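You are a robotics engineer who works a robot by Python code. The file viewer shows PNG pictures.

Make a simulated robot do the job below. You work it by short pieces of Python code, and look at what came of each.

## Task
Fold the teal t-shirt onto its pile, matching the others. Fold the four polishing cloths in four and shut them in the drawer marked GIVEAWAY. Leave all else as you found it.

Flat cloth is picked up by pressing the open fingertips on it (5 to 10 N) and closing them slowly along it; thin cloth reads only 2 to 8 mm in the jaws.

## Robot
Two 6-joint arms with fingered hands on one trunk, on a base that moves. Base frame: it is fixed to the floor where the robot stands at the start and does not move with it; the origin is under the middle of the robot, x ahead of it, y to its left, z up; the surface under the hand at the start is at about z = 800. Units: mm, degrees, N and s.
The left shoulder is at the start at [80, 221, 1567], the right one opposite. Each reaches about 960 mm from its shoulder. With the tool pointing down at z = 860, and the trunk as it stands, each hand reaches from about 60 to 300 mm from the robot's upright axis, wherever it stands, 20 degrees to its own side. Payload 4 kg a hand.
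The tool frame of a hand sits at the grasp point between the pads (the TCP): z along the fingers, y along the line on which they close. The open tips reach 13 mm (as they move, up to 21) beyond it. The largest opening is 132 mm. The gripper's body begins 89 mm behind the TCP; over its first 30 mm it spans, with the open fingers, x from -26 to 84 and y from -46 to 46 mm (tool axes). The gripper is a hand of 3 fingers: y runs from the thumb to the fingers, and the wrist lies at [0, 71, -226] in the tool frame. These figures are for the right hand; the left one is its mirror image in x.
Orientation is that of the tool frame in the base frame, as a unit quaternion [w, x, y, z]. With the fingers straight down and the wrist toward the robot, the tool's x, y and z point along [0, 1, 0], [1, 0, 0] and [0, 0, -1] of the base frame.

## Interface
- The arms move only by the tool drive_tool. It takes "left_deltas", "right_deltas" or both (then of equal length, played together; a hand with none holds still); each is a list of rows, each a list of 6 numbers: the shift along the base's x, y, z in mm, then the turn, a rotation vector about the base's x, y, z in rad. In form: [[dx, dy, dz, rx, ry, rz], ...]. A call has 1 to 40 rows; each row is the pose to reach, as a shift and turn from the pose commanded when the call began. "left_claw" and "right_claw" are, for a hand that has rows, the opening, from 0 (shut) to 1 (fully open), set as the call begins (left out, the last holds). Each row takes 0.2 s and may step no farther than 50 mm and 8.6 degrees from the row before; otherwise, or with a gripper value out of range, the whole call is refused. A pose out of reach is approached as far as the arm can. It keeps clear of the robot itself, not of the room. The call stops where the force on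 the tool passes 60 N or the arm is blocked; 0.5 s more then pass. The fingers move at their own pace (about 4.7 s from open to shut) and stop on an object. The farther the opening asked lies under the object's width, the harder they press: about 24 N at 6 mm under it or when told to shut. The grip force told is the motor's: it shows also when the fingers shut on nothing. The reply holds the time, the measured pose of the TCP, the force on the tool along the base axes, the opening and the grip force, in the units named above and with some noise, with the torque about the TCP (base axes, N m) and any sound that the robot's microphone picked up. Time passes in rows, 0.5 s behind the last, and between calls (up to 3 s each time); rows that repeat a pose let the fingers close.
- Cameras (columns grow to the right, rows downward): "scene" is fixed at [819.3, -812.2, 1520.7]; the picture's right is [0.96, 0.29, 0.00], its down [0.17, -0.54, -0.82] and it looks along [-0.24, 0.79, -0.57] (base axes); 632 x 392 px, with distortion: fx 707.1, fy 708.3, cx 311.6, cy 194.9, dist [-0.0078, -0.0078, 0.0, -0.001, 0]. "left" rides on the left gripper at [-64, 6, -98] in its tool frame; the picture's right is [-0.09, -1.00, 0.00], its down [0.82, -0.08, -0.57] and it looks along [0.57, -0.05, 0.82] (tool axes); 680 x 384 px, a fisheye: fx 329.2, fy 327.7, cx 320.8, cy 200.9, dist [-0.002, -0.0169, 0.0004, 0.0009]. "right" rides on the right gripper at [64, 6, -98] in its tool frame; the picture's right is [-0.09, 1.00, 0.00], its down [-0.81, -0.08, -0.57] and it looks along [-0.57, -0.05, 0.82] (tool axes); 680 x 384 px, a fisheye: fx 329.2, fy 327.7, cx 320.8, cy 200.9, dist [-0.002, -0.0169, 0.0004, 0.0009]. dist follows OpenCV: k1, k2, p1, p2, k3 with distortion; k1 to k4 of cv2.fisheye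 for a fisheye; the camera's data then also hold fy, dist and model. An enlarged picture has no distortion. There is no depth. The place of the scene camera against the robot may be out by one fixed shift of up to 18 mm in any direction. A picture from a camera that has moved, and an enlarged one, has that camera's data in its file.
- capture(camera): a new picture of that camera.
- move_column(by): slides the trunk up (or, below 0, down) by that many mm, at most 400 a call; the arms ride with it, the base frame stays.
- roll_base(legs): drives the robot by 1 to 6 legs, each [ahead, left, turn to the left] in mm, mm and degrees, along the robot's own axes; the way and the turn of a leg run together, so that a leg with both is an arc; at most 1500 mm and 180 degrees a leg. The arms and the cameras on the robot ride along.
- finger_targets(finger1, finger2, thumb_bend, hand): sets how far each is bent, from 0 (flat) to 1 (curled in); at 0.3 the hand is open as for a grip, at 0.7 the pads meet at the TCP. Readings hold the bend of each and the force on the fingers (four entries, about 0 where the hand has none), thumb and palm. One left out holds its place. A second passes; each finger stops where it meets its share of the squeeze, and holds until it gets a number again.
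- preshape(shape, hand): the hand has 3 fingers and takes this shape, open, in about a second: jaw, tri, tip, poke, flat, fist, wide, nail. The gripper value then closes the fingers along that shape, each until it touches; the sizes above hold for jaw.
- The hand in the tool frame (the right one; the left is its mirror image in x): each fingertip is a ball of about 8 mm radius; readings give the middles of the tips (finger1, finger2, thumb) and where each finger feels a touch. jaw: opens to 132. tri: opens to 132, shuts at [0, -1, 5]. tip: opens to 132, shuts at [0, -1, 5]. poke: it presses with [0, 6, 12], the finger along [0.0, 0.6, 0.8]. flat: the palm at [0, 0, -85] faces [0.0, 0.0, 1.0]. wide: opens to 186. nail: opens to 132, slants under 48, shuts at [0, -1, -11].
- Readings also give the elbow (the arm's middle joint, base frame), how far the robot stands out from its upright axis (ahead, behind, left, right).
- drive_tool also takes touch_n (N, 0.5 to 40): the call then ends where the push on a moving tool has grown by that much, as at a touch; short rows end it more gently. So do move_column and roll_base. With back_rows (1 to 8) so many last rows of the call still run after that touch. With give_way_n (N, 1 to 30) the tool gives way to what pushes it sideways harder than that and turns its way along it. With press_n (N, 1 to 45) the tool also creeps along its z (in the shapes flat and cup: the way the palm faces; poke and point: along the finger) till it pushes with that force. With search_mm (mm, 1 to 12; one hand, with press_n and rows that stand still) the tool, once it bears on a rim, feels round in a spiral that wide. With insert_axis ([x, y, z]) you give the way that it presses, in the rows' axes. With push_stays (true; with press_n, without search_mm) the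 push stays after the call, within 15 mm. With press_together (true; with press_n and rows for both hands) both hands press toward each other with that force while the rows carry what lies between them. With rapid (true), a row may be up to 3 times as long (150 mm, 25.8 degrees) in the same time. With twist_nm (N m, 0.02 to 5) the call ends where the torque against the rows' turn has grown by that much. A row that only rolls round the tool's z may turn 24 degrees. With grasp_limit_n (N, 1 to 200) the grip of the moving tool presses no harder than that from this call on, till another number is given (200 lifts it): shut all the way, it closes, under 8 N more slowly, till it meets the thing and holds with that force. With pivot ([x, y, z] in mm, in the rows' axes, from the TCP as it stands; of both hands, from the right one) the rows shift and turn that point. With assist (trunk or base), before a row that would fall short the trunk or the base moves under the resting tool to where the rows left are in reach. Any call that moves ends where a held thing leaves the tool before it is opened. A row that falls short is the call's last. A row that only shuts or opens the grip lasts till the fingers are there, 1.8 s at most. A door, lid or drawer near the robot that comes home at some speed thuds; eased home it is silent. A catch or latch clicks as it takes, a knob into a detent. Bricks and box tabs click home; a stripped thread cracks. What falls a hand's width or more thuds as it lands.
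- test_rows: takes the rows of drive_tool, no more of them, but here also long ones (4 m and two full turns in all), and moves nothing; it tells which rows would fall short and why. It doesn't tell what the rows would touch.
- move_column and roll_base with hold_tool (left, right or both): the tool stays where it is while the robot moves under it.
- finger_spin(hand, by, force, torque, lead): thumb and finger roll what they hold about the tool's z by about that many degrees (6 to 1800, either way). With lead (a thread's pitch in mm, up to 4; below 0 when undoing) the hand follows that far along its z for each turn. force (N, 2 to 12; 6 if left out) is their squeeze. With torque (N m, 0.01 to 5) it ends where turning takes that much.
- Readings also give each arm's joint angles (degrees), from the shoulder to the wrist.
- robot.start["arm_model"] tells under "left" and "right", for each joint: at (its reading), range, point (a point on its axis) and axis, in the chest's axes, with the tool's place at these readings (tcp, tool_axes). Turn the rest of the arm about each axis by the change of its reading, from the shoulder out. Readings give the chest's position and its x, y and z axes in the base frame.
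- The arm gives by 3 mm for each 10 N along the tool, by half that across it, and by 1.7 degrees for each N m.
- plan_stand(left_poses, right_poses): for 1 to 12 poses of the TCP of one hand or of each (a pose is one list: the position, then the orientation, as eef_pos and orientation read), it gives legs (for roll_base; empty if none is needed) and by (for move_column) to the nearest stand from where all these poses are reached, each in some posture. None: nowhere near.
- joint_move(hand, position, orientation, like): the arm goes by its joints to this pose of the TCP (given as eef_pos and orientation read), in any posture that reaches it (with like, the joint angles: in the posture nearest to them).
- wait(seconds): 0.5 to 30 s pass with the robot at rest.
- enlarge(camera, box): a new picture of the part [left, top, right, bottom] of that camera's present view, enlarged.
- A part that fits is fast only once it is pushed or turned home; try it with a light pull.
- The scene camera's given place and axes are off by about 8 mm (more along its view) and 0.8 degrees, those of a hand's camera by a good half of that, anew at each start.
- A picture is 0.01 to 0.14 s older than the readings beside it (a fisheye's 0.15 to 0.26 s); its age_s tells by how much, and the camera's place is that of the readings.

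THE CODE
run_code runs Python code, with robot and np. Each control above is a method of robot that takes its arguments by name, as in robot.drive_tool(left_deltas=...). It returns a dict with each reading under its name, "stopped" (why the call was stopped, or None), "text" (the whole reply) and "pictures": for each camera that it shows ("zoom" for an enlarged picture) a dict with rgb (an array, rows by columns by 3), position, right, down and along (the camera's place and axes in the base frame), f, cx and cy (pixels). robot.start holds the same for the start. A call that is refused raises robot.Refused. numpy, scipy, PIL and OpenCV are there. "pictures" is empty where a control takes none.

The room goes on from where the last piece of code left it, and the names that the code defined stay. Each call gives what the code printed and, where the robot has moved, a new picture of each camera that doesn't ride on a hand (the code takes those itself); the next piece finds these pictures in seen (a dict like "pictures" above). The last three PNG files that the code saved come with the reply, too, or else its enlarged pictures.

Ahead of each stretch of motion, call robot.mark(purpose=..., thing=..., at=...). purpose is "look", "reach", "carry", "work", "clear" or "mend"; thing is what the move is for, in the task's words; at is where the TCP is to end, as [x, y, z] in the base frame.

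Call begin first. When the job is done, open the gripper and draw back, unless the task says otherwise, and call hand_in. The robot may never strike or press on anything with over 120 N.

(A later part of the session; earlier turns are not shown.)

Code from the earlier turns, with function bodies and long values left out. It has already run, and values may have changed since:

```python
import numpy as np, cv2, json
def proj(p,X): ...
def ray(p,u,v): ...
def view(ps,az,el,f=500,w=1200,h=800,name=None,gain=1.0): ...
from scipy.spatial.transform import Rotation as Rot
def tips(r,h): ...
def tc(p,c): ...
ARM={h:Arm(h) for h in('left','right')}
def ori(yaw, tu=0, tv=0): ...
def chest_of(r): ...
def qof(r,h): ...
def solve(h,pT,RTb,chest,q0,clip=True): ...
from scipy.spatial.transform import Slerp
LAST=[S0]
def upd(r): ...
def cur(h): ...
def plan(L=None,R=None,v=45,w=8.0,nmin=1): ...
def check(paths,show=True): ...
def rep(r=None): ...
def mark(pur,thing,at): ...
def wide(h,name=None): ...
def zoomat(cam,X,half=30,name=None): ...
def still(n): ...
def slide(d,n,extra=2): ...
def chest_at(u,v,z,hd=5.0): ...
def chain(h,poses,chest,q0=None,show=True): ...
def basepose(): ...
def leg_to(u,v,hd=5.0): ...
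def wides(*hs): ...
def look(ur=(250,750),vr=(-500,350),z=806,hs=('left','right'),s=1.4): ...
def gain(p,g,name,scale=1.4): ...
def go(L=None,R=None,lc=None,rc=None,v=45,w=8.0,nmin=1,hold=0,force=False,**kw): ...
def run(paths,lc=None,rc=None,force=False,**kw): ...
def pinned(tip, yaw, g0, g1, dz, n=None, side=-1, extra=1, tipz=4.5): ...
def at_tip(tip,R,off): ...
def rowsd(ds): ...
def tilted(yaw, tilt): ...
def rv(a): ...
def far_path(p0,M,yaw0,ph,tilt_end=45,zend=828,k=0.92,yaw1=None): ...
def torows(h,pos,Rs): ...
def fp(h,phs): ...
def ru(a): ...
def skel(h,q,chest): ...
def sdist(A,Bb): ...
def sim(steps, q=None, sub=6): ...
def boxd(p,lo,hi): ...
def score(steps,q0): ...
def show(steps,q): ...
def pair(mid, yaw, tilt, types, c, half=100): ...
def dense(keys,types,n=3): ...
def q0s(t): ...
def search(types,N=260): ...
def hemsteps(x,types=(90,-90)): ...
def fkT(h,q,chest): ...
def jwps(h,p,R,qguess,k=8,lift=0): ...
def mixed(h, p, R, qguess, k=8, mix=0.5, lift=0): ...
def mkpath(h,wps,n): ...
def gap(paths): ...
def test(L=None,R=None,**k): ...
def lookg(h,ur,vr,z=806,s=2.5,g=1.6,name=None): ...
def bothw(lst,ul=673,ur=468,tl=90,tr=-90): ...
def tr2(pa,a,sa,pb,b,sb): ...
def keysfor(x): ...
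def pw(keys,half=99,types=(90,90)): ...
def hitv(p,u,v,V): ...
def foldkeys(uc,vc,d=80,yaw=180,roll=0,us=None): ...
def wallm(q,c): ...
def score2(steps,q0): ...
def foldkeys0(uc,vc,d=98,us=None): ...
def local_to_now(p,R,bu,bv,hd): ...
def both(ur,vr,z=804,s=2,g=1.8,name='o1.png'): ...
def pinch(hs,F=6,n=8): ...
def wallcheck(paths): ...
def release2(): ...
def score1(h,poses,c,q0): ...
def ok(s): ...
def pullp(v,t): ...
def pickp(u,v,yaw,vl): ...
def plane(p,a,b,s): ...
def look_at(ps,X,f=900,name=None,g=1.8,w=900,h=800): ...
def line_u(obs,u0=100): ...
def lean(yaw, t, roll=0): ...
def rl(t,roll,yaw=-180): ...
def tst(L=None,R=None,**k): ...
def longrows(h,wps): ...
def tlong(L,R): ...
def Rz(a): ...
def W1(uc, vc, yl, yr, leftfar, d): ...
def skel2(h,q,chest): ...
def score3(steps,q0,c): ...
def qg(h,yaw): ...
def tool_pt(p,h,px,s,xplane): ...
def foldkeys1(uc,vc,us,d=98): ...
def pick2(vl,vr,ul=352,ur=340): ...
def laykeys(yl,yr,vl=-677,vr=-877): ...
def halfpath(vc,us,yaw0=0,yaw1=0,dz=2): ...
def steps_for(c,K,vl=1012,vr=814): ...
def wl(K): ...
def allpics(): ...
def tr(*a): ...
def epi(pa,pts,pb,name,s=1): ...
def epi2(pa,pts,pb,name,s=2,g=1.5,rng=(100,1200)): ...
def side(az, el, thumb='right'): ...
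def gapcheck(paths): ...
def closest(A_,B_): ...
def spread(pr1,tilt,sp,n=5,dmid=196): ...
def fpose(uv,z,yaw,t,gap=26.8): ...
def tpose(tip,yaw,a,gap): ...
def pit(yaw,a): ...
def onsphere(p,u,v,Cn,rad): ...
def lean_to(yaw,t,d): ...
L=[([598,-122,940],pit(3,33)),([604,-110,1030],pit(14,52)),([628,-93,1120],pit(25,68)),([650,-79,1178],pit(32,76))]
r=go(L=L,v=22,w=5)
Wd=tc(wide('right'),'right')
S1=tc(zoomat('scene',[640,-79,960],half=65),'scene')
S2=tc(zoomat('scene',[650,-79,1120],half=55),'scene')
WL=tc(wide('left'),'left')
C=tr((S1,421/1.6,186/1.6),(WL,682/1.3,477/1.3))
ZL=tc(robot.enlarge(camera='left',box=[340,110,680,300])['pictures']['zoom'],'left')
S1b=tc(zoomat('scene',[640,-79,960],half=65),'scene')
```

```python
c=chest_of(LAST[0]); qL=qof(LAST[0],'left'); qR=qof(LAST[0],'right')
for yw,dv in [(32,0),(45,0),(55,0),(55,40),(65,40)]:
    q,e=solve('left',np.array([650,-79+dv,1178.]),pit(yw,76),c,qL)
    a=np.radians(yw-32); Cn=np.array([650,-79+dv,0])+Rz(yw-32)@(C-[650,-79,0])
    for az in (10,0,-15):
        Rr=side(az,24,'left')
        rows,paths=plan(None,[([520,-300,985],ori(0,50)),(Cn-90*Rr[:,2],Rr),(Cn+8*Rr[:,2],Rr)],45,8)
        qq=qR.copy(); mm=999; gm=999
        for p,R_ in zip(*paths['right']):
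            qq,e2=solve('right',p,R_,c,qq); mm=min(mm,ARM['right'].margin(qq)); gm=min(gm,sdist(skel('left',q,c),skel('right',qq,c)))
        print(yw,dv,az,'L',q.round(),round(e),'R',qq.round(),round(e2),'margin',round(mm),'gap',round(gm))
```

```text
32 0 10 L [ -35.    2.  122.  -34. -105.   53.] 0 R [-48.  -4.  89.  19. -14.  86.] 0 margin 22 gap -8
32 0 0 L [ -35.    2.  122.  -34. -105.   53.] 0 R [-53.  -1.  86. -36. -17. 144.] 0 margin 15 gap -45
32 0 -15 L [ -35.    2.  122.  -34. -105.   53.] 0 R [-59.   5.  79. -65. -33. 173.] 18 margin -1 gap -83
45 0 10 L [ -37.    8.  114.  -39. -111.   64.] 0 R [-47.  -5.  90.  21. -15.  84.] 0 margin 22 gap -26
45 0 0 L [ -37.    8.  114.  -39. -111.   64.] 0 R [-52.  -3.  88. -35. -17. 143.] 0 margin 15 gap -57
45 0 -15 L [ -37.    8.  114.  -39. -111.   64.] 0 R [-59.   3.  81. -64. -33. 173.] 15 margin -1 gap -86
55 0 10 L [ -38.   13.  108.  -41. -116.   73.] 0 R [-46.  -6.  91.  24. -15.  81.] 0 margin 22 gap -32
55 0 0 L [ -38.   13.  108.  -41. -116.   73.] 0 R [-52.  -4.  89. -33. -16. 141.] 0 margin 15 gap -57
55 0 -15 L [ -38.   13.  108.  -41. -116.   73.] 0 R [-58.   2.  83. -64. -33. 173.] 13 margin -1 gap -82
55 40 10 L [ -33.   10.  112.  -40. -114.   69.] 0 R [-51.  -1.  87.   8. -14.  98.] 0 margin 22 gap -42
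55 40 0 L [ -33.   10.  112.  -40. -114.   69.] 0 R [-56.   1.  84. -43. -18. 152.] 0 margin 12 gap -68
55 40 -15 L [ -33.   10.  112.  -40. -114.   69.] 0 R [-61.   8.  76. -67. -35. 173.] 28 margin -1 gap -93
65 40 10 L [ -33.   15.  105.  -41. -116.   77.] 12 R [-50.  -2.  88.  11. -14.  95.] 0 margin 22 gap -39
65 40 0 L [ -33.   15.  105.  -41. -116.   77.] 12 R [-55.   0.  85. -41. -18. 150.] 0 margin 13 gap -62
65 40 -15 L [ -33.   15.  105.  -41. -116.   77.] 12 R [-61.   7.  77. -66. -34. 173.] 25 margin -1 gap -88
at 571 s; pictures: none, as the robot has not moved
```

```python
qL=qof(LAST[0],'left'); qR=qof(LAST[0],'right')
q0R=np.array([-40,-10,100,30,-20,70.])
Rr=side(0,24,'left'); qq,e=solve('right',C+8*Rr[:,2],Rr,c,q0R); print(qq.round(),e,closest(skel('left',qL,c),skel('right',qq,c)))
off=C-np.array([650,-79,1178.]); res=[]
for bu in (116,70,40):
  cc_=chest_at(bu,-199,1515.6)
  for v0 in (-79,-130,-180,-230):
    for yw in (20,32,45,60):
      for tl in (76,88):
        P=np.array([650,v0,1178.]); q,e=solve('left',P,pit(yw,tl),cc_,qL)
        if e>1 or ARM['left'].margin(q)<2: continue
        Cn=P+Rz(yw-32)@off
        wing=150+yw-32   # direction in which the flap points
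        for az in (-15,0,15,30,45):
          for el in (5,15,24):
            Rr=side(az,el,'left'); qq,e2=solve('right',Cn+8*Rr[:,2],Rr,cc_,q0R)
            if e2>1: continue
            g=sdist(skel('left',q,cc_),skel('right',qq,cc_))
            res.append((bu,v0,yw,tl,az,el,round(g),round(ARM['right'].margin(qq)),round(az+180-wing),qq.round()))
good=[r for r in res if r[6]>25 and r[7]>8]
good.sort(key=lambda r:(abs(r[8]),-r[6]))
for g in good[:25]: print(g)
```

```text
[-53.  -1.  86. -36. -17. 144.] 0.029010547091763567 (25, 1, 2, array([ 227.,   -7., 1142.]), array([ 318.,  -73., 1172.]), array([ 272., -313., 1093.]), array([ 412., -128., 1074.]))
(40, -230, 60, 76, 0, 5, 107, 37, 2, array([-24.,  -9.,  82., 127., -21., -37.]))
(40, -230, 60, 88, 0, 5, 101, 37, 2, array([-24.,  -9.,  82., 127., -21., -37.]))
(40, -180, 60, 76, 0, 5, 99, 16, 2, array([-32.,  -5.,  78., 148., -15., -56.]))
(70, -230, 60, 88, 0, 5, 93, 30, 2, array([-26., -13.,  85., 134., -19., -43.]))
(40, -230, 60, 76, 0, 15, 87, 56, 2, array([-23., -10.,  89.,  85., -17.,  12.]))
(40, -130, 60, 76, 0, 5, 82, 65, 2, array([-39.,  -1.,  73.,  -5.,  13.,  98.]))
(40, -230, 45, 76, -15, 5, 81, 62, 2, array([-36.,  -4.,  78.,  41.,  17.,  55.]))
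(40, -180, 60, 88, 0, 5, 80, 16, 2, array([-32.,  -5.,  78., 148., -15., -56.]))
(70, -230, 45, 76, -15, 5, 76, 58, 2, array([-39.,  -8.,  81.,  49.,  19.,  47.]))
(40, -230, 60, 88, 0, 15, 71, 56, 2, array([-23., -10.,  89.,  85., -17.,  12.]))
(40, -79, 60, 76, 0, 5, 66, 62, 2, array([-45.,   5.,  67.,  19.,  15.,  75.]))
(40, -180, 60, 76, 0, 15, 66, 60, 2, array([-31.,  -6.,  86.,  81.,  -9.,  17.]))
(40, -180, 45, 76, -15, 5, 65, 65, 2, array([-42.,   0.,  72.,  54.,  22.,  43.]))
(40, -130, 60, 88, 0, 5, 62, 65, 2, array([-39.,  -1.,  73.,  -5.,  13.,  98.]))
(70, -230, 60, 88, 0, 15, 60, 52, 2, array([-26., -14.,  93.,  86., -15.,  11.]))
(40, -230, 45, 88, -15, 5, 60, 62, 2, array([-36.,  -4.,  78.,  41.,  17.,  55.]))
(40, -230, 60, 76, 0, 24, 58, 53, 2, array([-23.,  -9.,  94.,  54., -24.,  48.]))
(70, -130, 60, 88, 0, 5, 57, 62, 2, array([-42.,  -4.,  77.,  10.,  13.,  84.]))
(70, -230, 45, 88, -15, 5, 56, 58, 2, array([-39.,  -8.,  81.,  49.,  19.,  47.]))
(116, -230, 45, 88, -15, 5, 51, 53, 2, array([-46., -13.,  86.,  59.,  24.,  39.]))
(40, -130, 60, 76, 0, 15, 50, 64, 2, array([-38.,  -2.,  81.,  64.,  -3.,  36.]))
(40, -180, 60, 88, 0, 15, 49, 60, 2, array([-31.,  -6.,  86.,  81.,  -9.,  17.]))
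(40, -79, 60, 88, 0, 5, 46, 62, 2, array([-45.,   5.,  67.,  19.,  15.,  75.]))
(40, -180, 45, 88, -15, 5, 44, 65, 2, array([-42.,   0.,  72.,  54.,  22.,  43.]))
(70, -79, 60, 88, 0, 5, 42, 59, 2, array([-48.,   2.,  71.,  32.,  16.,  63.]))
at 571 s; pictures: none, as the robot has not moved
```

```python
def linedir(a,b):
    ns=[]
    for p,(x0,y0),(x1,y1) in (a,b):
        n=np.cross(ray(p,x0,y0),ray(p,x1,y1)); ns.append(n/np.linalg.norm(n))
    d=np.cross(*ns); s=np.linalg.norm(d); d/=s
    p,(x0,y0),(x1,y1)=a
    X=p['position']+600*ray(p,x0,y0); 
    if np.dot(proj(p,X+5*d)-proj(p,X),np.array([x1-x0,y1-y0]))<0: d=-d
    return d,s
k=1.6
b,s1=linedir((S1b,(421/k,186/k),(463/k,213/k)),(ZL,(838/k,587/k),(842/k,560/k)))
u_,s2=linedir((S1b,(421/k,186/k),(445/k,130/k)),(ZL,(838/k,587/k),(800/k,571/k)))
n=np.cross(b,u_); print(b.round(2),s1,u_.round(2),s2,'angle',np.degrees(np.arccos(b@u_)),'normal',(n/np.linalg.norm(n)).round(2))
for X in ([690,-160,985],[690,-210,985],[726,-180,1178],[726,-230,1178]): print(X,proj(tc(seen['scene'],'scene'),np.array(X,float)).round())
```

```text
[ 0.9 -0.4 -0.3] 0.3816755490442297 [ 0.3 -0.2  0.9] 0.6444364950170496 angle 84.95462820383311 normal [-0.4 -0.9 -0. ]
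[690, -160, 985] [382. 229.]
[690, -210, 985] [377. 253.]
[726, -180, 1178] [423.  99.]
[726, -230, 1178] [420. 121.]
at 571 s; pictures: none, as the robot has not moved
```

```python
for (u0,v0,yw,el) in [(726,-200,52,20),(726,-220,52,22),(740,-220,52,22),(740,-200,52,18),(740,-235,52,24)]:
    P=np.array([u0,v0,1178.]); Cn=P+Rz(yw-32)@off; Rr=side(0,el,'left')
    L=[(P,pit(yw,76),0.7),(P,pit(yw,76),1.0),(P,pit(yw,76),1.3)]
    R=[([545,-340,985],Slerp([0,1],Rot.from_matrix([cur('right')[1],Rr]))(0.5).as_matrix(),0.5),(Cn+[0,0,10]-75*Rr[:,2],Rr,1.0),(Cn+[0,0,10]+12*Rr[:,2],Rr,1.3)]
    rows,paths=plan(L,R,30,7); print(u0,v0,yw,el,Cn.round(),'gap',round(gapcheck(paths))); check(paths)
```

```text
726 -200 52 20 [ 682. -193.  985.] gap 12
left n 21 max err 0 min margin 6 q min [ -43.    3.   79.  -38. -109.   54.] max [ -36.   31.  120.  -34. -105.   81.] end [ -43.   31.   79.  -38. -109.   81.]
right n 21 max err 0 min margin 25 q min [-36. -29.  91.   2. -89.   2.] max [  2.  -7. 122.  52. -14.  82.] end [-28.  -7.  91.  52. -16.  49.]
726 -220 52 22 [ 682. -213.  985.] gap 11
left n 19 max err 0 min margin 6 q min [ -44.    4.   76.  -38. -109.   55.] max [ -36.   34.  120.  -35. -106.   83.] end [ -44.   34.   76.  -38. -109.   83.]
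right n 19 max err 0 min margin 25 q min [-33. -28.  93.   2. -89.   2.] max [  1.  -8. 122.  52. -19.  74.] end [-25.  -8.  93.  52. -21.  49.]
740 -220 52 22 [ 696. -213.  985.] gap 14
left n 19 max err 0 min margin 8 q min [ -43.    4.   73.  -38. -107.   54.] max [ -36.   35.  120.  -35. -105.   83.] end [ -43.   35.   73.  -38. -107.   83.]
right n 19 max err 0 min margin 24 q min [-31. -28.  91.   2. -89.   2.] max [  1.  -6. 123.  54. -21.  70.] end [-24.  -6.  91.  54. -22.  48.]
740 -200 52 18 [ 696. -193.  985.] gap 24
left n 21 max err 0 min margin 7 q min [ -42.    3.   76.  -38. -108.   54.] max [ -36.   33.  120.  -34. -105.   81.] end [ -42.   33.   76.  -38. -108.   81.]
right n 21 max err 0 min margin 25 q min [-35. -29.  88.   2. -89.   2.] max [  2.  -5. 122.  62. -12.  71.] end [-27.  -5.  88.  62. -15.  38.]
740 -235 52 24 [ 696. -228.  985.] gap 12
left n 19 max err 0 min margin 8 q min [ -44.    4.   69.  -38. -107.   55.] max [ -36.   37.  119.  -35. -106.   85.] end [ -44.   37.   69.  -38. -107.   85.]
right n 19 max err 0 min margin 24 q min [-28. -28.  93.   2. -89.   2.] max [  1.  -7. 123.  52. -25.  68.] end [-22.  -7.  93.  52. -25.  50.]
at 571 s; pictures: none, as the robot has not moved
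```

```python
u0,v0,yw,el=740,-200,52,18
P=np.array([u0,v0,1178.]); Cn=P+Rz(yw-32)@off; Rr=side(0,el,'left')
L=[(P,pit(yw,76),0.8),(P,pit(yw,76),1.0)]
R=[([545,-340,985],Slerp([0,1],Rot.from_matrix([cur('right')[1],Rr]))(0.5).as_matrix(),0.5),(Cn+[0,0,10]-70*Rr[:,2],Rr,1.0)]
rows,paths=plan(L,R,25,6.5); print(gapcheck(paths))
mark('reach','orange polishing cloth',Cn+[10,0,10])
r=go(L,R,rc=0.27,v=25,w=6.5)
```

```text
28.5314604681395
t 576.0 stopped None base [132.9, -188.0, 4.9] chest [132.4, -190.4, 1515.6]
  left [ 741.1 -199.5 1178. ] y ['0.15', '0.18', '0.97'] z ['0.60', '0.76', '-0.24'] F [-0.5, 0.5, 2.5] gap 0.0 grip 20.2 q [ -42.   32.   78.  -38. -108.   80.]
  right [ 629.  -191.8 1017.1] y ['-0.00', '-1.00', '-0.00'] z ['0.95', '0.00', '-0.31'] F [-0.8, -1.5, -0.2] gap 34.9 grip 0.0 q [-36. -16. 103.  27. -12.  74.]
at 576 s; pictures: scene
```

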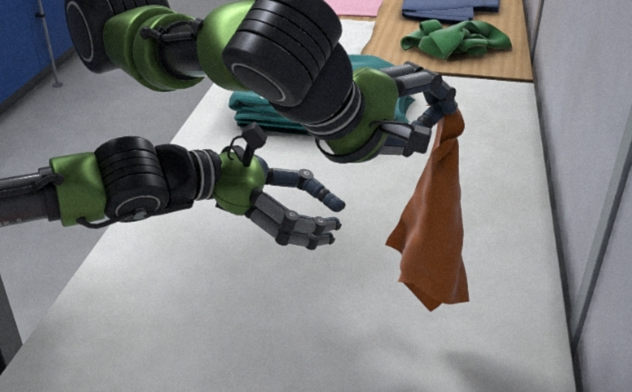

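```python
FR=tc(robot.capture(camera='right')['pictures']['right'],'right'); WR=tc(wide('right'),'right')
VR=look_at([WR,FR],Cn,f=900,name='a.png',g=1.8)
S1=tc(zoomat('scene',Cn+[0,0,0],half=80),'scene'); gain(S1,1.4,'c.png',1.6)
FL=tc(robot.capture(camera='left')['pictures']['left'],'left'); WL=tc(wide('left'),'left')
VL=look_at([WL,FL],Cn,f=900,name='b.png',g=1.8)
```

```text
at 577 s; pictures: a.png, c.png, b.png
```

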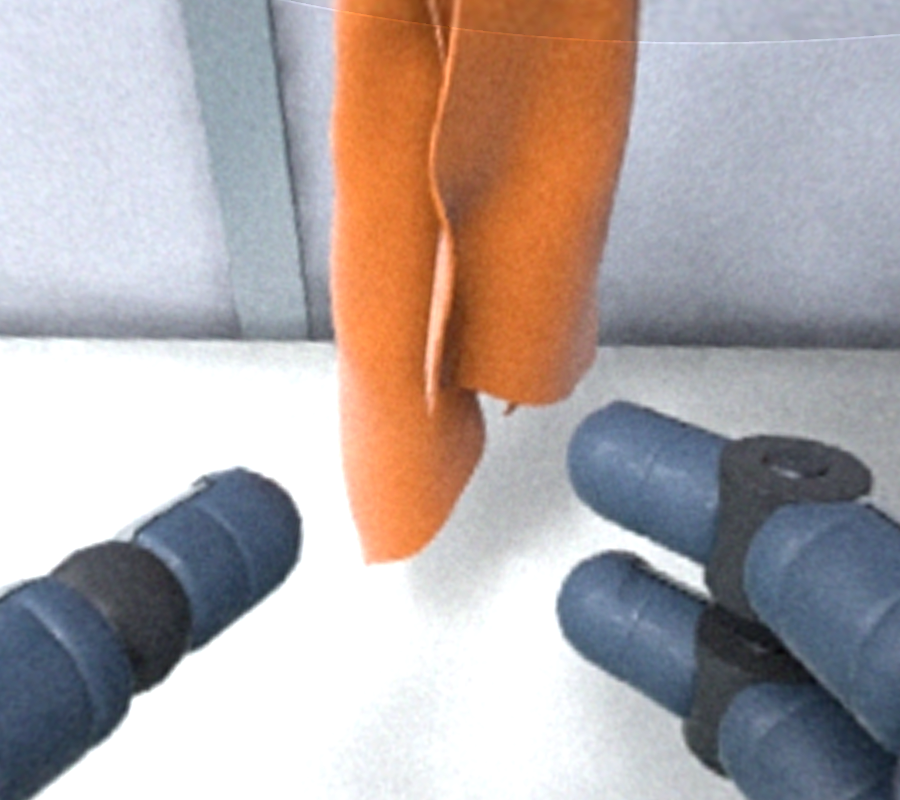

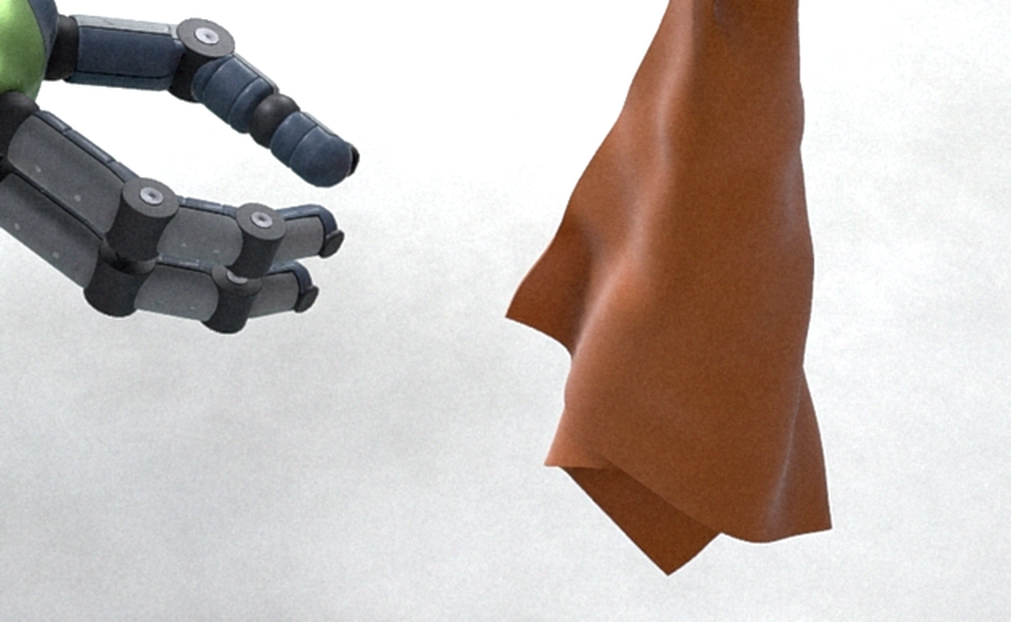

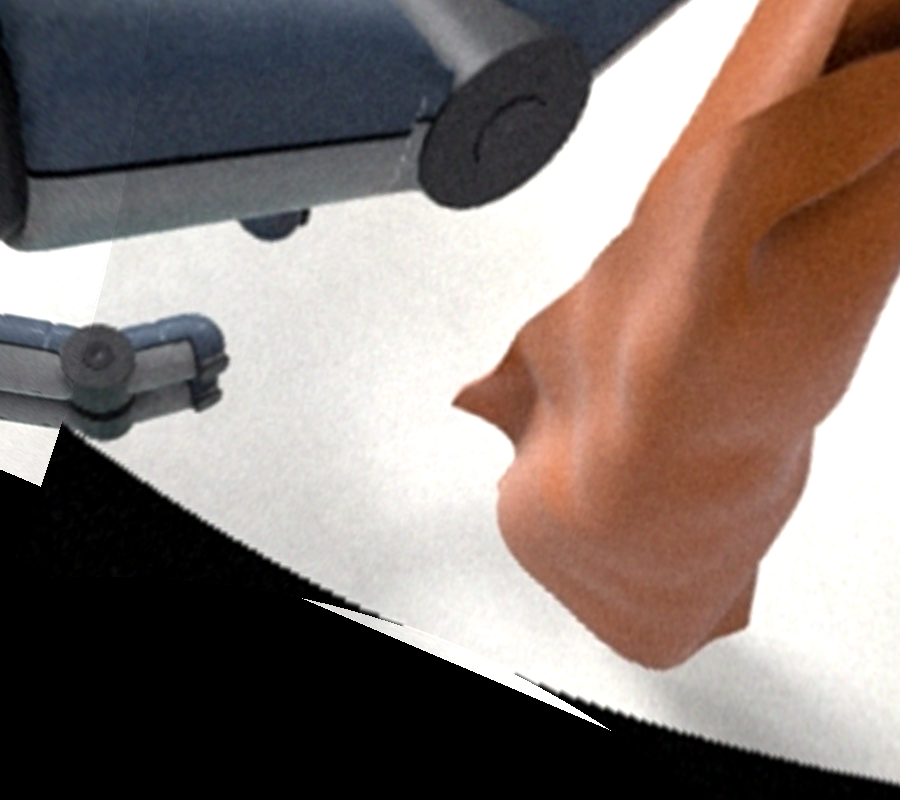

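```python
C2=tr((VR,431,412),(S1,506/1.6,316/1.6),(VL,453,403))
_=tr((VR,431,412),(VL,453,403))
# flap edges on the plane v = const
for nm,pt in [('upper edge',(530,275)),('upper edge',(562,222)),('upper edge',(580,180)),('bottom edge',(540,332)),('bottom edge',(571,355))]:
    print(nm,hitv(S1,pt[0]/1.6,pt[1]/1.6,C2[1]).round(1))
for nm,a in [('body bottom-left tip',((VR,365,563),(S1,668/1.6,575/1.6))),('fold low',((VR,365,563),(S1,546/1.6,464/1.6))),('tiny',((VR,508,413),(S1,831/1.6,528/1.6)))]:
    print(nm); tr(*a)
VR2=look_at([WR,FR],C2+[10,0,60],f=600,name='a.png',g=1.3)
print(tips(LAST[0],'right'))
```

```text
[ 695.9 -189.6  981.5] [1.  0.8 1.7]
[ 696.4 -189.6  980.5] [1.2 1.2]
upper edge [ 702.1 -189.6  999.6]
upper edge [ 710.6 -189.6 1021.1]
upper edge [ 714.9 -189.6 1037.4]
bottom edge [ 706.6 -189.6  977.7]
bottom edge [ 716.8 -189.6  970.1]
body bottom-left tip
[ 755.6 -161.   856.3] [0.3 0.3]
fold low
[ 712.2 -169.2  908. ] [1.9 1.9]
tiny
[ 795.4 -203.3  909.7] [13.8 13.8]
[[ 654.2 -160.6 1027.1]
 [ 646.6 -160.8 1004.5]
 [ 644.8 -109.1 1016.2]]
at 577 s; pictures: a.png
```

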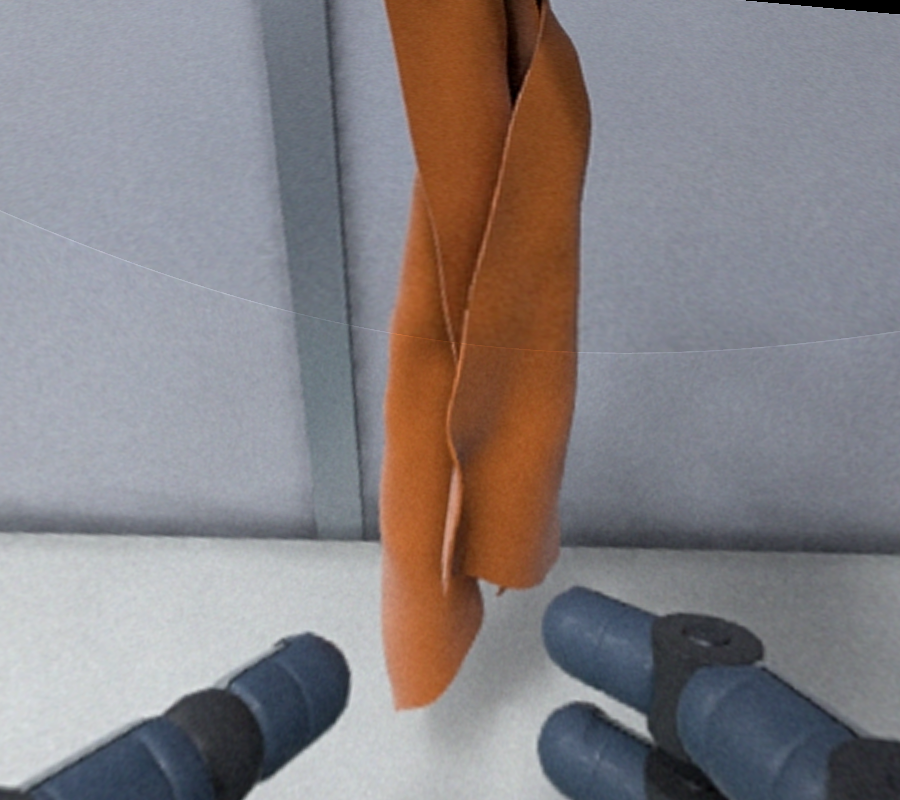

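```python
Rr=side(0,18,'left')
mark('reach','orange polishing cloth',[708,-190,994])
r=go(R=[([708,-190,994],Rr)],rc=0.17,v=16,w=4)
FR=tc(robot.capture(camera='right')['pictures']['right'],'right'); WR=tc(wide('right'),'right')
VR=look_at([WR,FR],[712,-190,995],f=900,name='a.png',g=1.4)
S1=tc(zoomat('scene',[712,-190,990],half=50),'scene'); gain(S1,1.4,'c.png',1.6)
FL=tc(robot.capture(camera='left')['pictures']['left'],'left'); WL=tc(wide('left'),'left')
VL=look_at([WL,FL],[712,-190,995],f=1200,name='b.png',g=1.5)
```

```text
t 578.5 stopped None base [132.9, -188.0, 4.9] chest [133.0, -190.2, 1515.6]
  left [ 741.2 -199.4 1177.9] y ['0.15', '0.18', '0.97'] z ['0.60', '0.76', '-0.24'] F [-0.5, 0.6, 2.9] gap 0.0 grip 20.1 q [ -42.   32.   78.  -38. -108.   80.]
  right [ 708.1 -189.5  993.9] y ['0.00', '-1.00', '-0.00'] z ['0.95', '0.00', '-0.31'] F [-0.9, -0.6, -0.1] gap 22.3 grip 0.0 q [-28.  -5.  89.  60. -15.  39.]
at 579 s; pictures: scene, a.png, c.png, b.png
```

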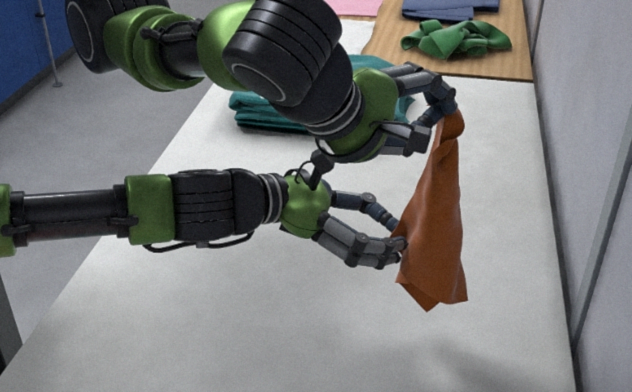

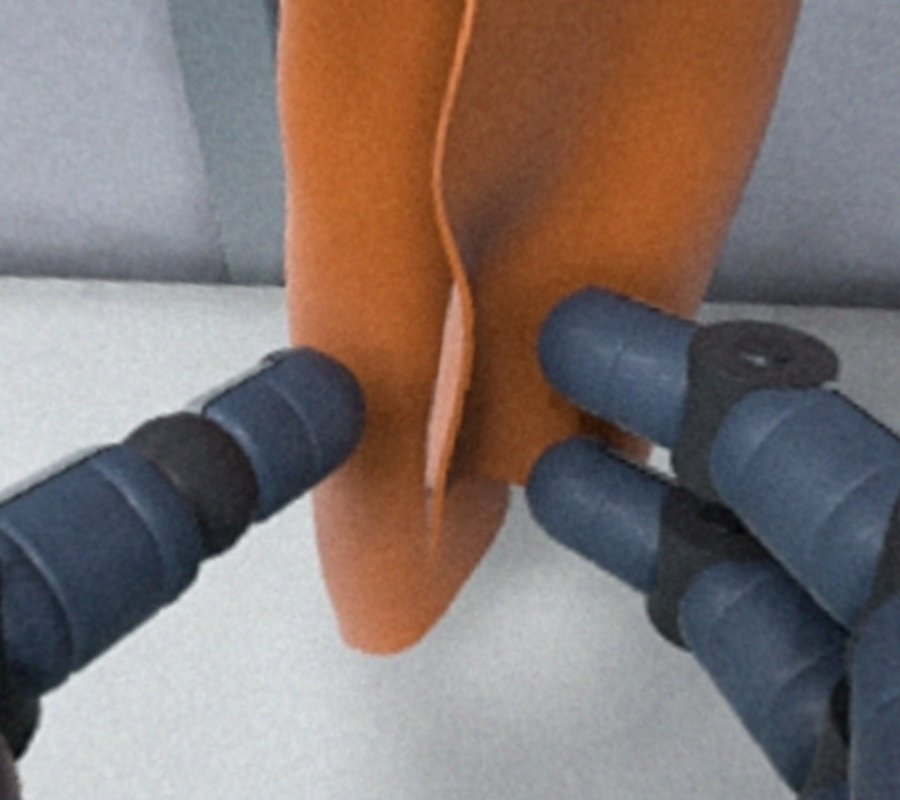

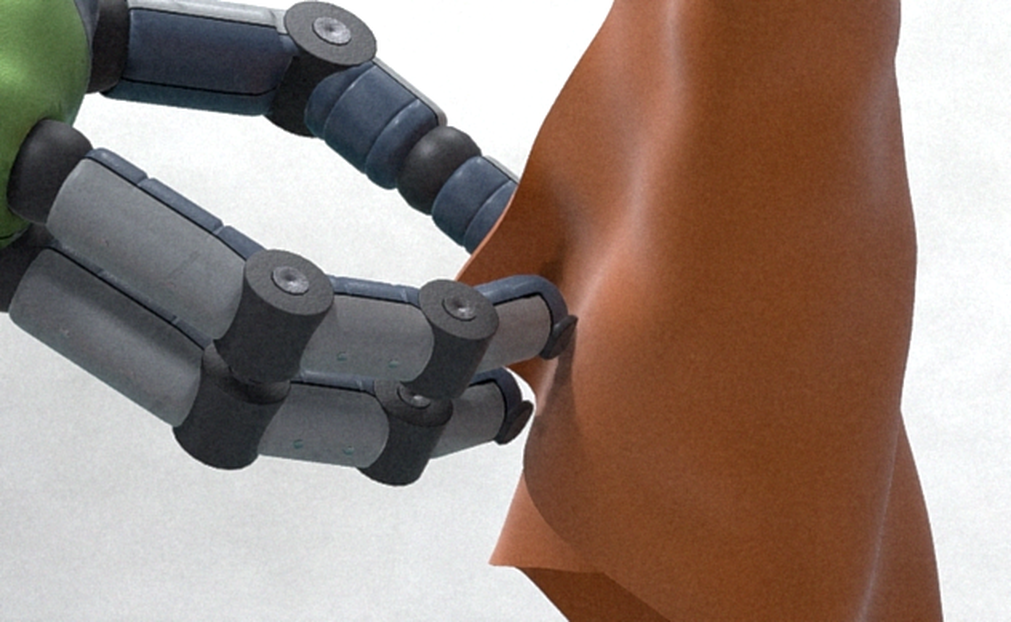

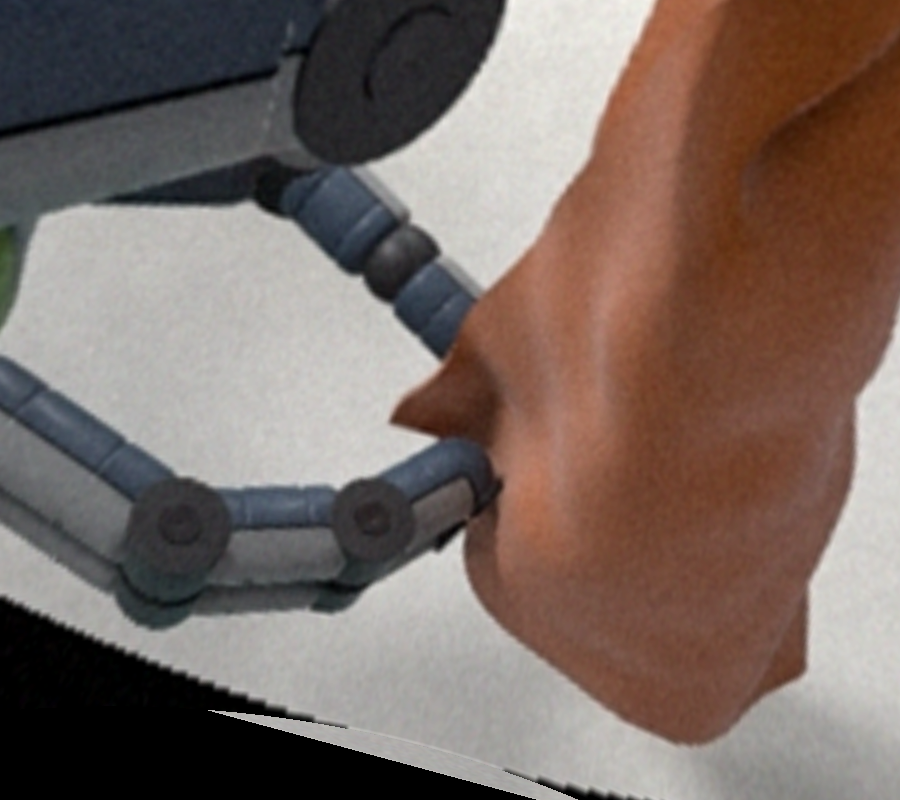

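```python
r=upd(robot.drive_tool(right_deltas=still(4),right_claw=0,grasp_limit_n=20)); rep(r); print(r['right_fingertips'])
FR=tc(robot.capture(camera='right')['pictures']['right'],'right'); WR=tc(wide('right'),'right')
VR=look_at([WR,FR],[712,-190,995],f=900,name='a.png',g=1.4)
S1=tc(zoomat('scene',[712,-190,990],half=50),'scene'); gain(S1,1.4,'c.png',1.6)
```

```text
t 581.5 stopped None base [132.9, -188.0, 4.9] chest [132.8, -190.3, 1515.6]
  left [ 741.1 -199.4 1178. ] y ['0.15', '0.18', '0.97'] z ['0.60', '0.76', '-0.24'] F [-0.3, 0.5, 2.6] gap 0.0 grip 19.9 q [ -42.   32.   78.  -38. -108.   80.]
  right [ 707.9 -189.7  993.9] y ['0.00', '-1.00', '-0.00'] z ['0.95', '0.00', '-0.31'] F [-1.1, -1.2, 0.1] gap 0.0 grip 19.6 q [-28.  -5.  89.  60. -15.  39.]
[[11.4, 3.8, 6.2], [-12.1, 2.7, 5.9], [0.2, -4.3, 5.0]]
at 582 s; pictures: scene, a.png, c.png
```

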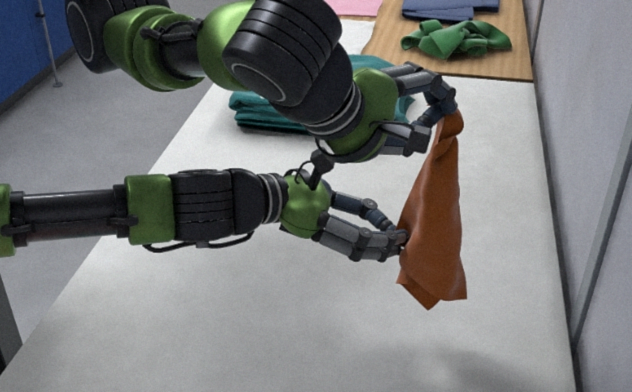

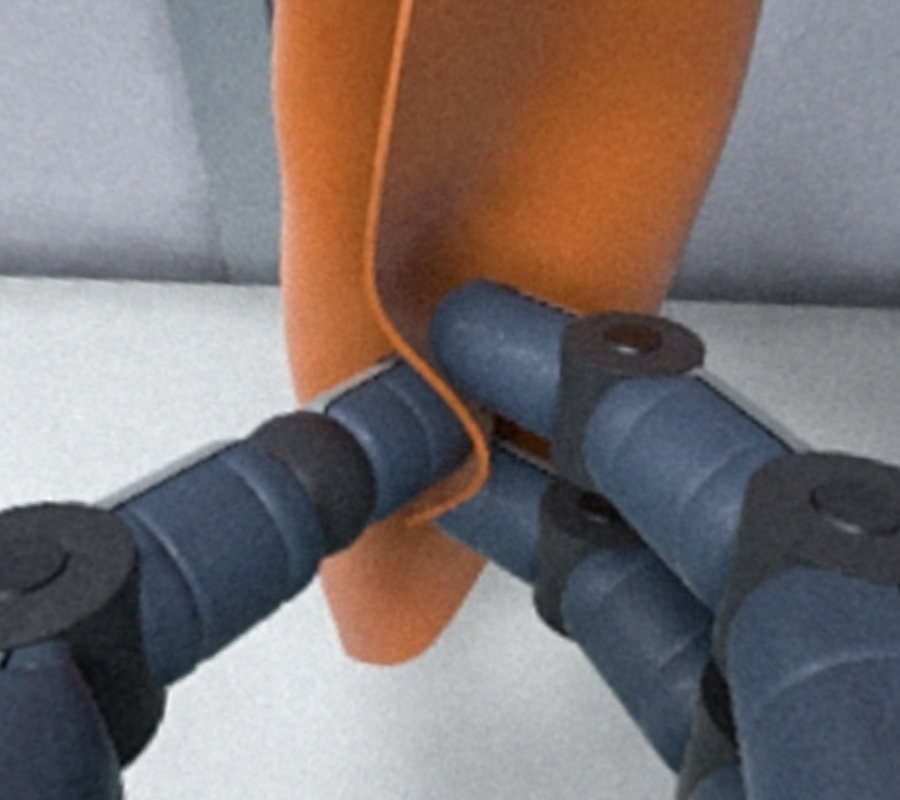

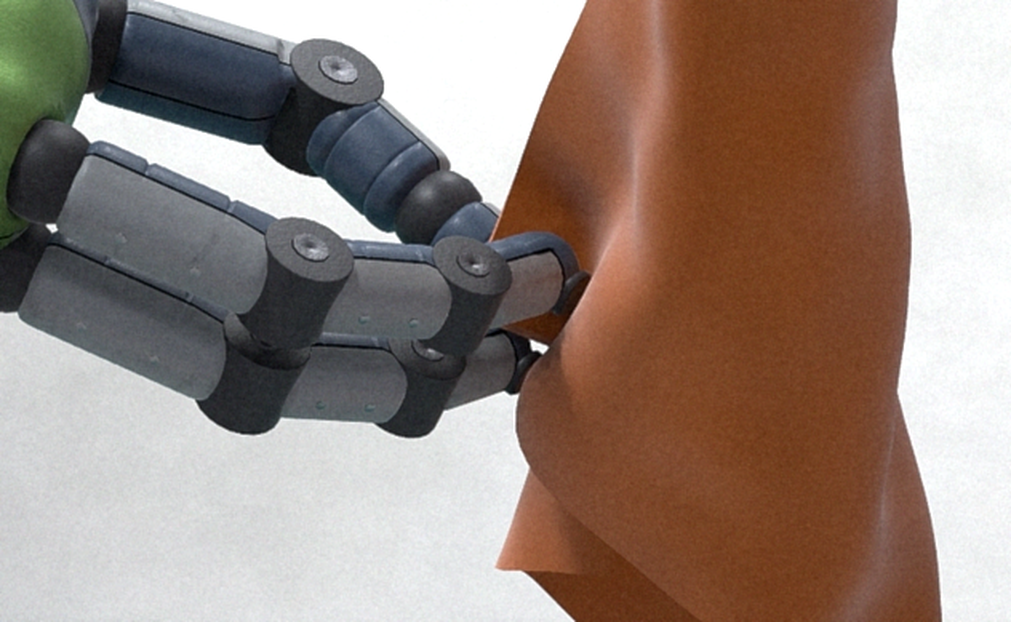

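```python
def spreadL(pl1,tilt,sp,n=5,dmid=188,ex=(1,0.8,1.4),kL=1.3):
    pl,Rl=cur('left'); pr,Rr=cur('right'); d0=pr-pl; th0=np.arctan2(-d0[1],-d0[2])
    SL=Slerp([0,1],Rot.from_matrix([Rl,ori(0,tilt)])); SR=Slerp([0,1],Rot.from_matrix([Rr,ori(0,tilt)])); L=[];R=[]
    for i in range(1,n+1):
        f=i/n; th=th0+(np.pi/2-th0)*f; d=sp if i==n else dmid
        P=pl+(np.array(pl1)-pl)*np.array([f**ex[0],f**ex[1],f**ex[2]])
        R.append((P+[d0[0]*(1-f),-d*np.sin(th),-d*np.cos(th)],SR(f).as_matrix(),f)); L.append((P,SL(min(1,f*kL)).as_matrix(),f))
    return L,R
print(np.linalg.norm(cur('left')[0]-cur('right')[0]))
for pl1 in ([600,-28,1095],[630,-28,1095],[660,-28,1095]):
  for kL in (1.3,1.6):
    L,R=spreadL(pl1,68,200,kL=kL); rows,paths=plan(L,R,22,5); print(pl1,kL,round(gapcheck(paths))); check(paths)
```

```text
187.33312574128476
[600, -28, 1095] 1.3 18
left n 20 max err 0 min margin 7 q min [ -41.  -21.   80.  -38. -108.   11.] max [-12.  31. 133.  -6. -84.  78.] end [-12. -21. 133.  -6. -84.  11.]
right n 20 max err 0 min margin 23 q min [-40. -13.  89. -18. -92.  36.] max [-26.  -5. 124.  57. -16.  52.] end [-40. -10. 124. -18. -92.  36.]
[600, -28, 1095] 1.6 18
left n 20 max err 0 min margin 7 q min [ -41.  -21.   80.  -38. -108.   11.] max [-12.  31. 133.  -6. -84.  78.] end [-12. -21. 133.  -6. -84.  11.]
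right n 20 max err 0 min margin 23 q min [-40. -13.  89. -18. -92.  36.] max [-26.  -5. 124.  57. -16.  52.] end [-40. -10. 124. -18. -92.  36.]
[630, -28, 1095] 1.3 18
left n 20 max err 0 min margin 7 q min [ -41.  -16.   80.  -38. -108.   10.] max [-11.  31. 129.  -5. -86.  78.] end [-11. -16. 129.  -5. -86.  10.]
right n 20 max err 0 min margin 24 q min [-37. -10.  89. -16. -91.  33.] max [-26.  -5. 121.  57. -16.  51.] end [-37.  -7. 121. -16. -91.  33.]
[630, -28, 1095] 1.6 18
left n 20 max err 0 min margin 7 q min [ -41.  -16.   80.  -38. -108.   10.] max [-11.  31. 129.  -5. -86.  78.] end [-11. -16. 129.  -5. -86.  10.]
right n 20 max err 0 min margin 24 q min [-37. -10.  89. -16. -91.  33.] max [-26.  -5. 121.  57. -16.  51.] end [-37.  -7. 121. -16. -91.  33.]
[660, -28, 1095] 1.3 18
left n 20 max err 0 min margin 7 q min [ -41.  -11.   80.  -38. -108.    9.] max [-10.  31. 125.  -4. -86.  78.] end [-10. -11. 125.  -4. -86.   9.]
right n 20 max err 0 min margin 25 q min [-34.  -8.  89. -15. -90.  31.] max [-25.  -3. 117.  57. -16.  50.] end [-34.  -3. 117. -15. -90.  31.]
[660, -28, 1095] 1.6 18
left n 20 max err 0 min margin 7 q min [ -41.  -11.   80.  -38. -108.    9.] max [-10.  31. 125.  -4. -86.  78.] end [-10. -11. 125.  -4. -86.   9.]
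right n 20 max err 0 min margin 25 q min [-34.  -8.  89. -15. -90.  31.] max [-25.  -3. 117.  57. -16.  50.] end [-34.  -3. 117. -15. -90.  31.]
at 582 s; pictures: none, as the robot has not moved
```

```python
L,R=spreadL([580,-28,1090],68,198); rows,paths=plan(L,R,22,5); print(round(gapcheck(paths)))
mark('work','orange polishing cloth',[580,-226,1090])
r=go(L,R,v=22,w=5); print(r['left_fingertips'],r['right_fingertips'])
S1=tc(zoomat('scene',[590,-128,990],half=120),'scene'); gain(S1,1.3,'c.png',1.6)
```

```text
18
t 586.7 stopped None base [132.9, -188.0, 4.9] chest [130.6, -189.0, 1515.6]
  left [ 579.2  -28.  1090. ] y ['0.37', '0.00', '0.93'] z ['0.93', '0.00', '-0.37'] F [0.6, -0.6, 2.7] gap 0.0 grip 19.8 q [-14. -25. 135.  -7. -82.  14.]
  right [ 579.8 -225.7 1089.4] y ['0.37', '0.01', '0.93'] z ['0.93', '0.00', '-0.37'] F [-0.6, -0.8, -0.2] gap 0.0 grip 20.7 q [-44. -13. 126. -19. -92.  39.]
[[-12.6, 3.1, 5.3], [12.0, 4.5, 5.8], [0.5, -5.2, 3.6]] [[11.4, 3.8, 6.2], [-12.2, 3.8, 6.0], [0.3, -3.9, 4.3]]
at 587 s; pictures: scene, c.png
```

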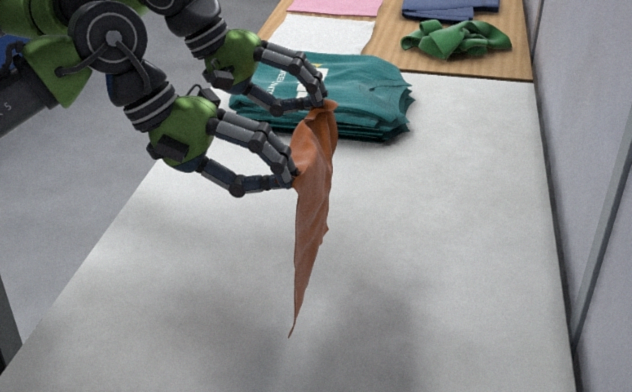

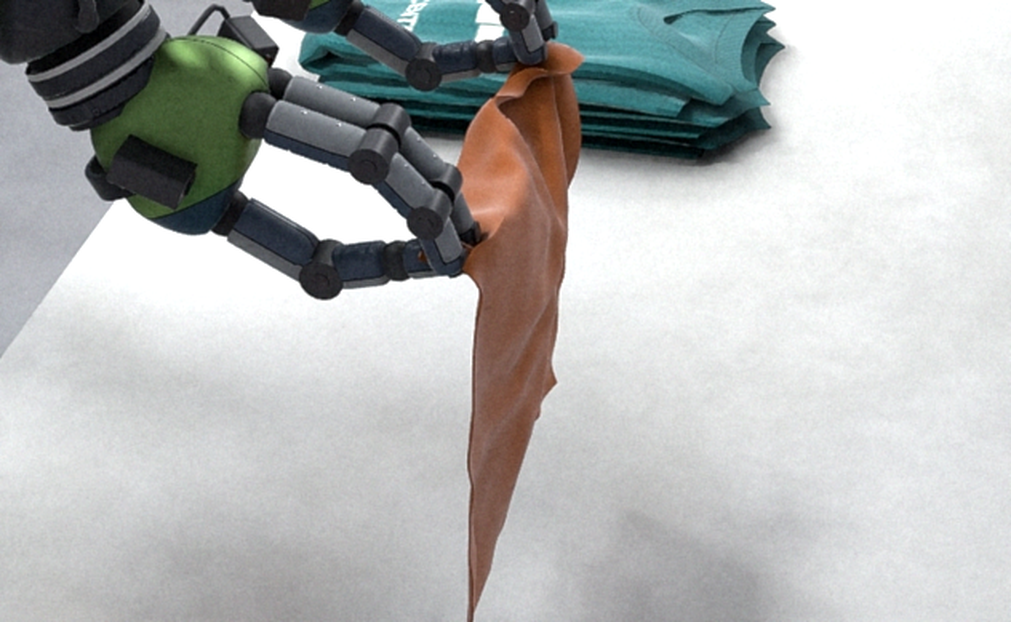

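```python
FR=tc(robot.capture(camera='right')['pictures']['right'],'right'); WR=tc(wide('right'),'right')
FL=tc(robot.capture(camera='left')['pictures']['left'],'left'); WL=tc(wide('left'),'left')
VR=view([WR,FR],0,-50,f=330,w=1100,h=900,name='a.png',gain=1.4)
VL=view([WL,FL],0,-50,f=330,w=1100,h=900,name='b.png',gain=1.4)
S1=tc(zoomat('scene',[590,-128,960],half=135),'scene'); gain(S1,1.3,'c.png',1.6)
```

```text
at 589 s; pictures: a.png, b.png, c.png
```

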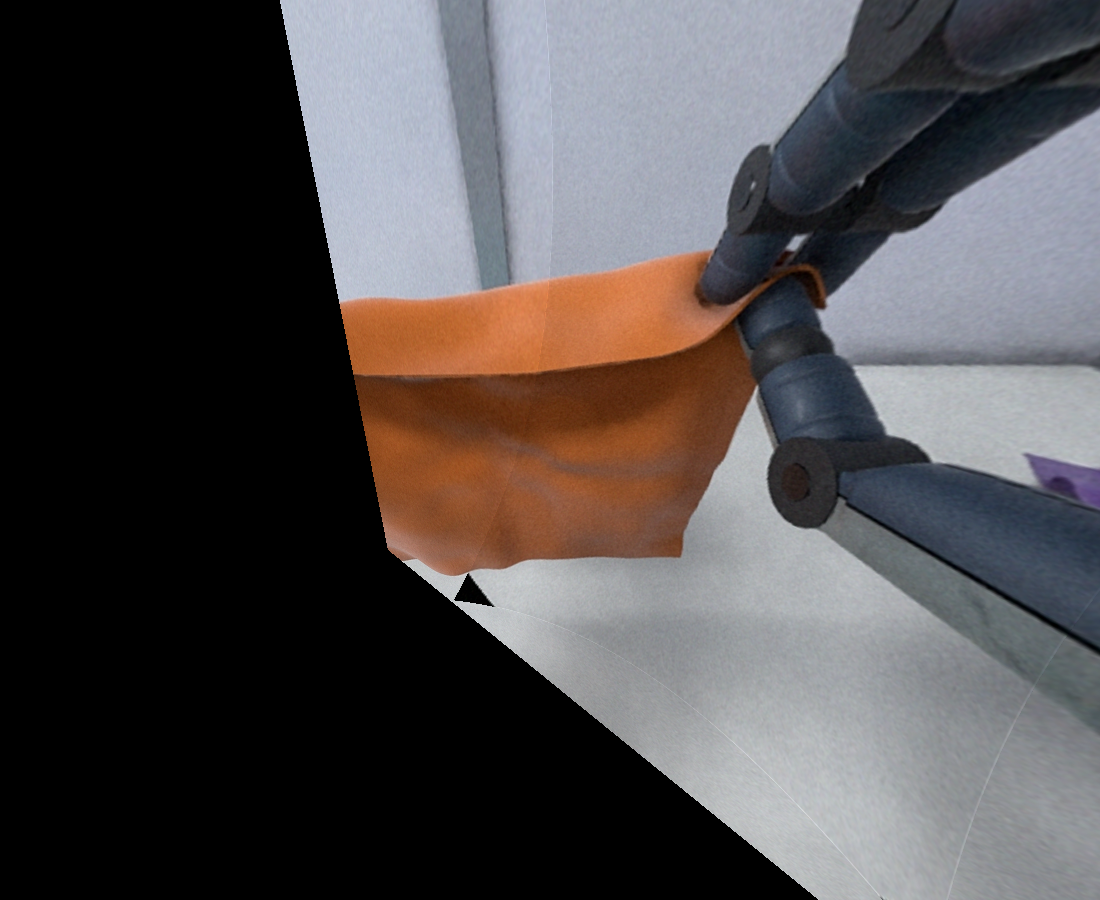

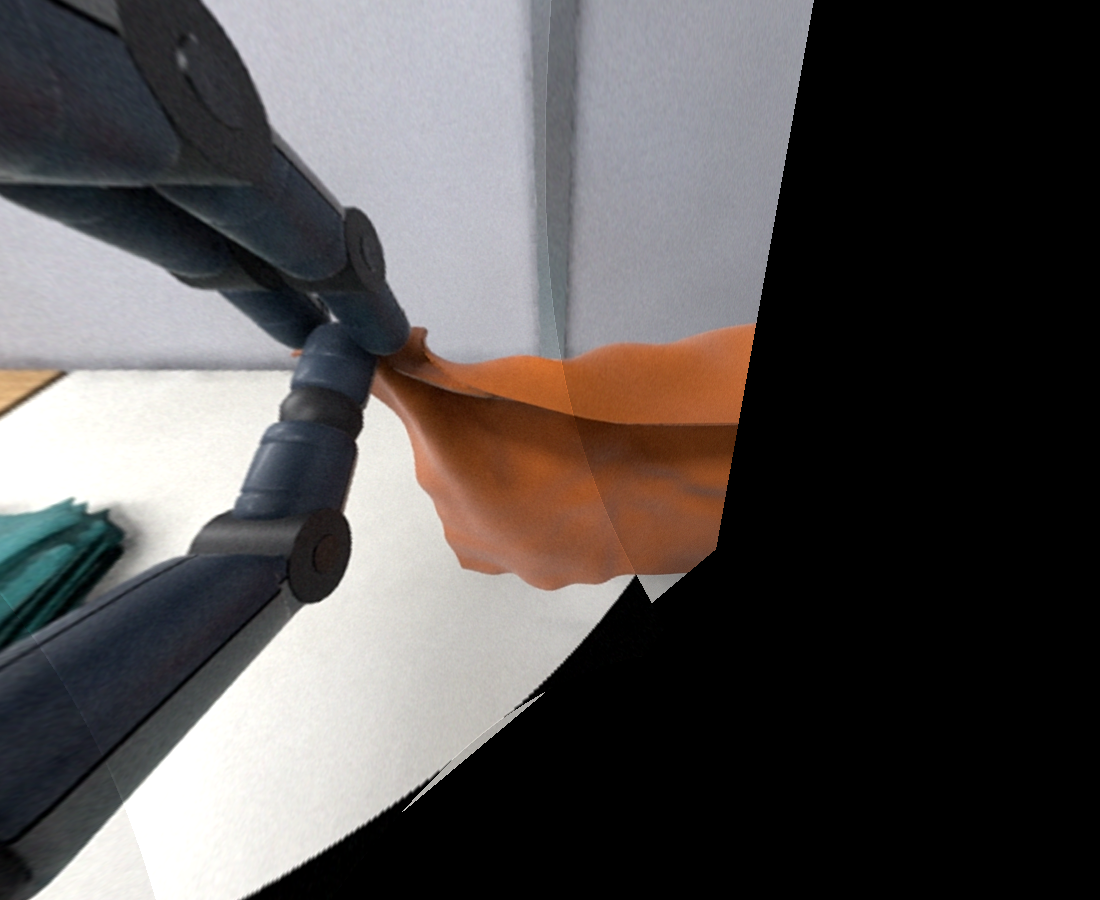

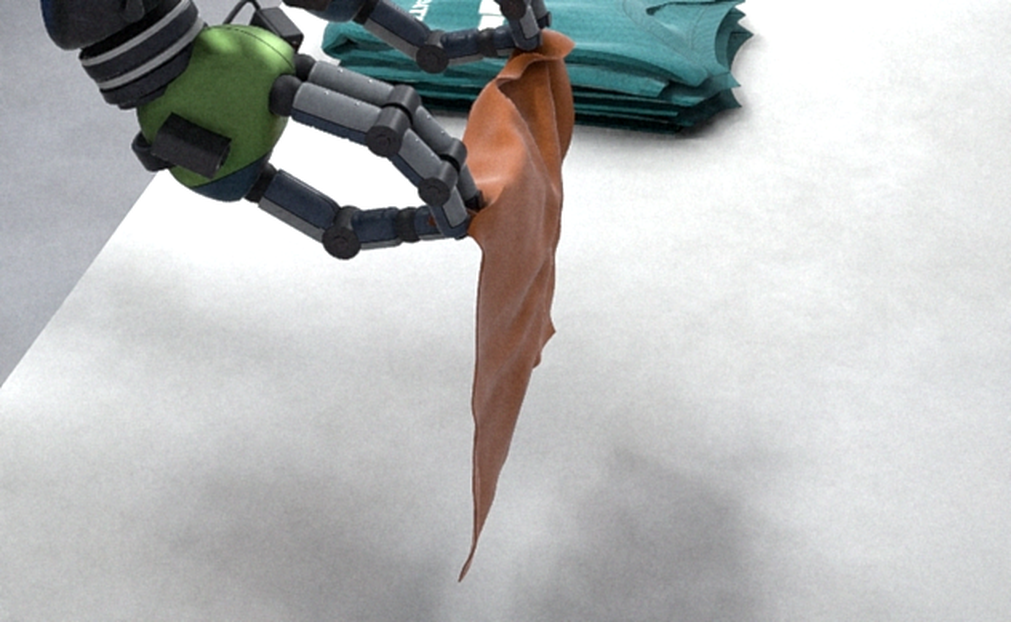

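```python
A=tr((VR,682,557),(S1,461/1.6,581/1.6)); Bc=tr((VL,462,568),(S1,555/1.6,333/1.6)); print(np.linalg.norm(A-Bc))
look_at([WL,FL],[590,-35,1085],f=1500,name='b.png',g=1.6)
S2=tc(zoomat('scene',[590,-40,1080],half=30),'scene'); gain(S2,1.3,'c.png',1.6)
```

```text
[ 590.4 -265.2  880. ] [2.3 2.3]
[600.  -13.4 862. ] [0.2 0.2]
252.5735642038871
at 589 s; pictures: b.png, c.png
```

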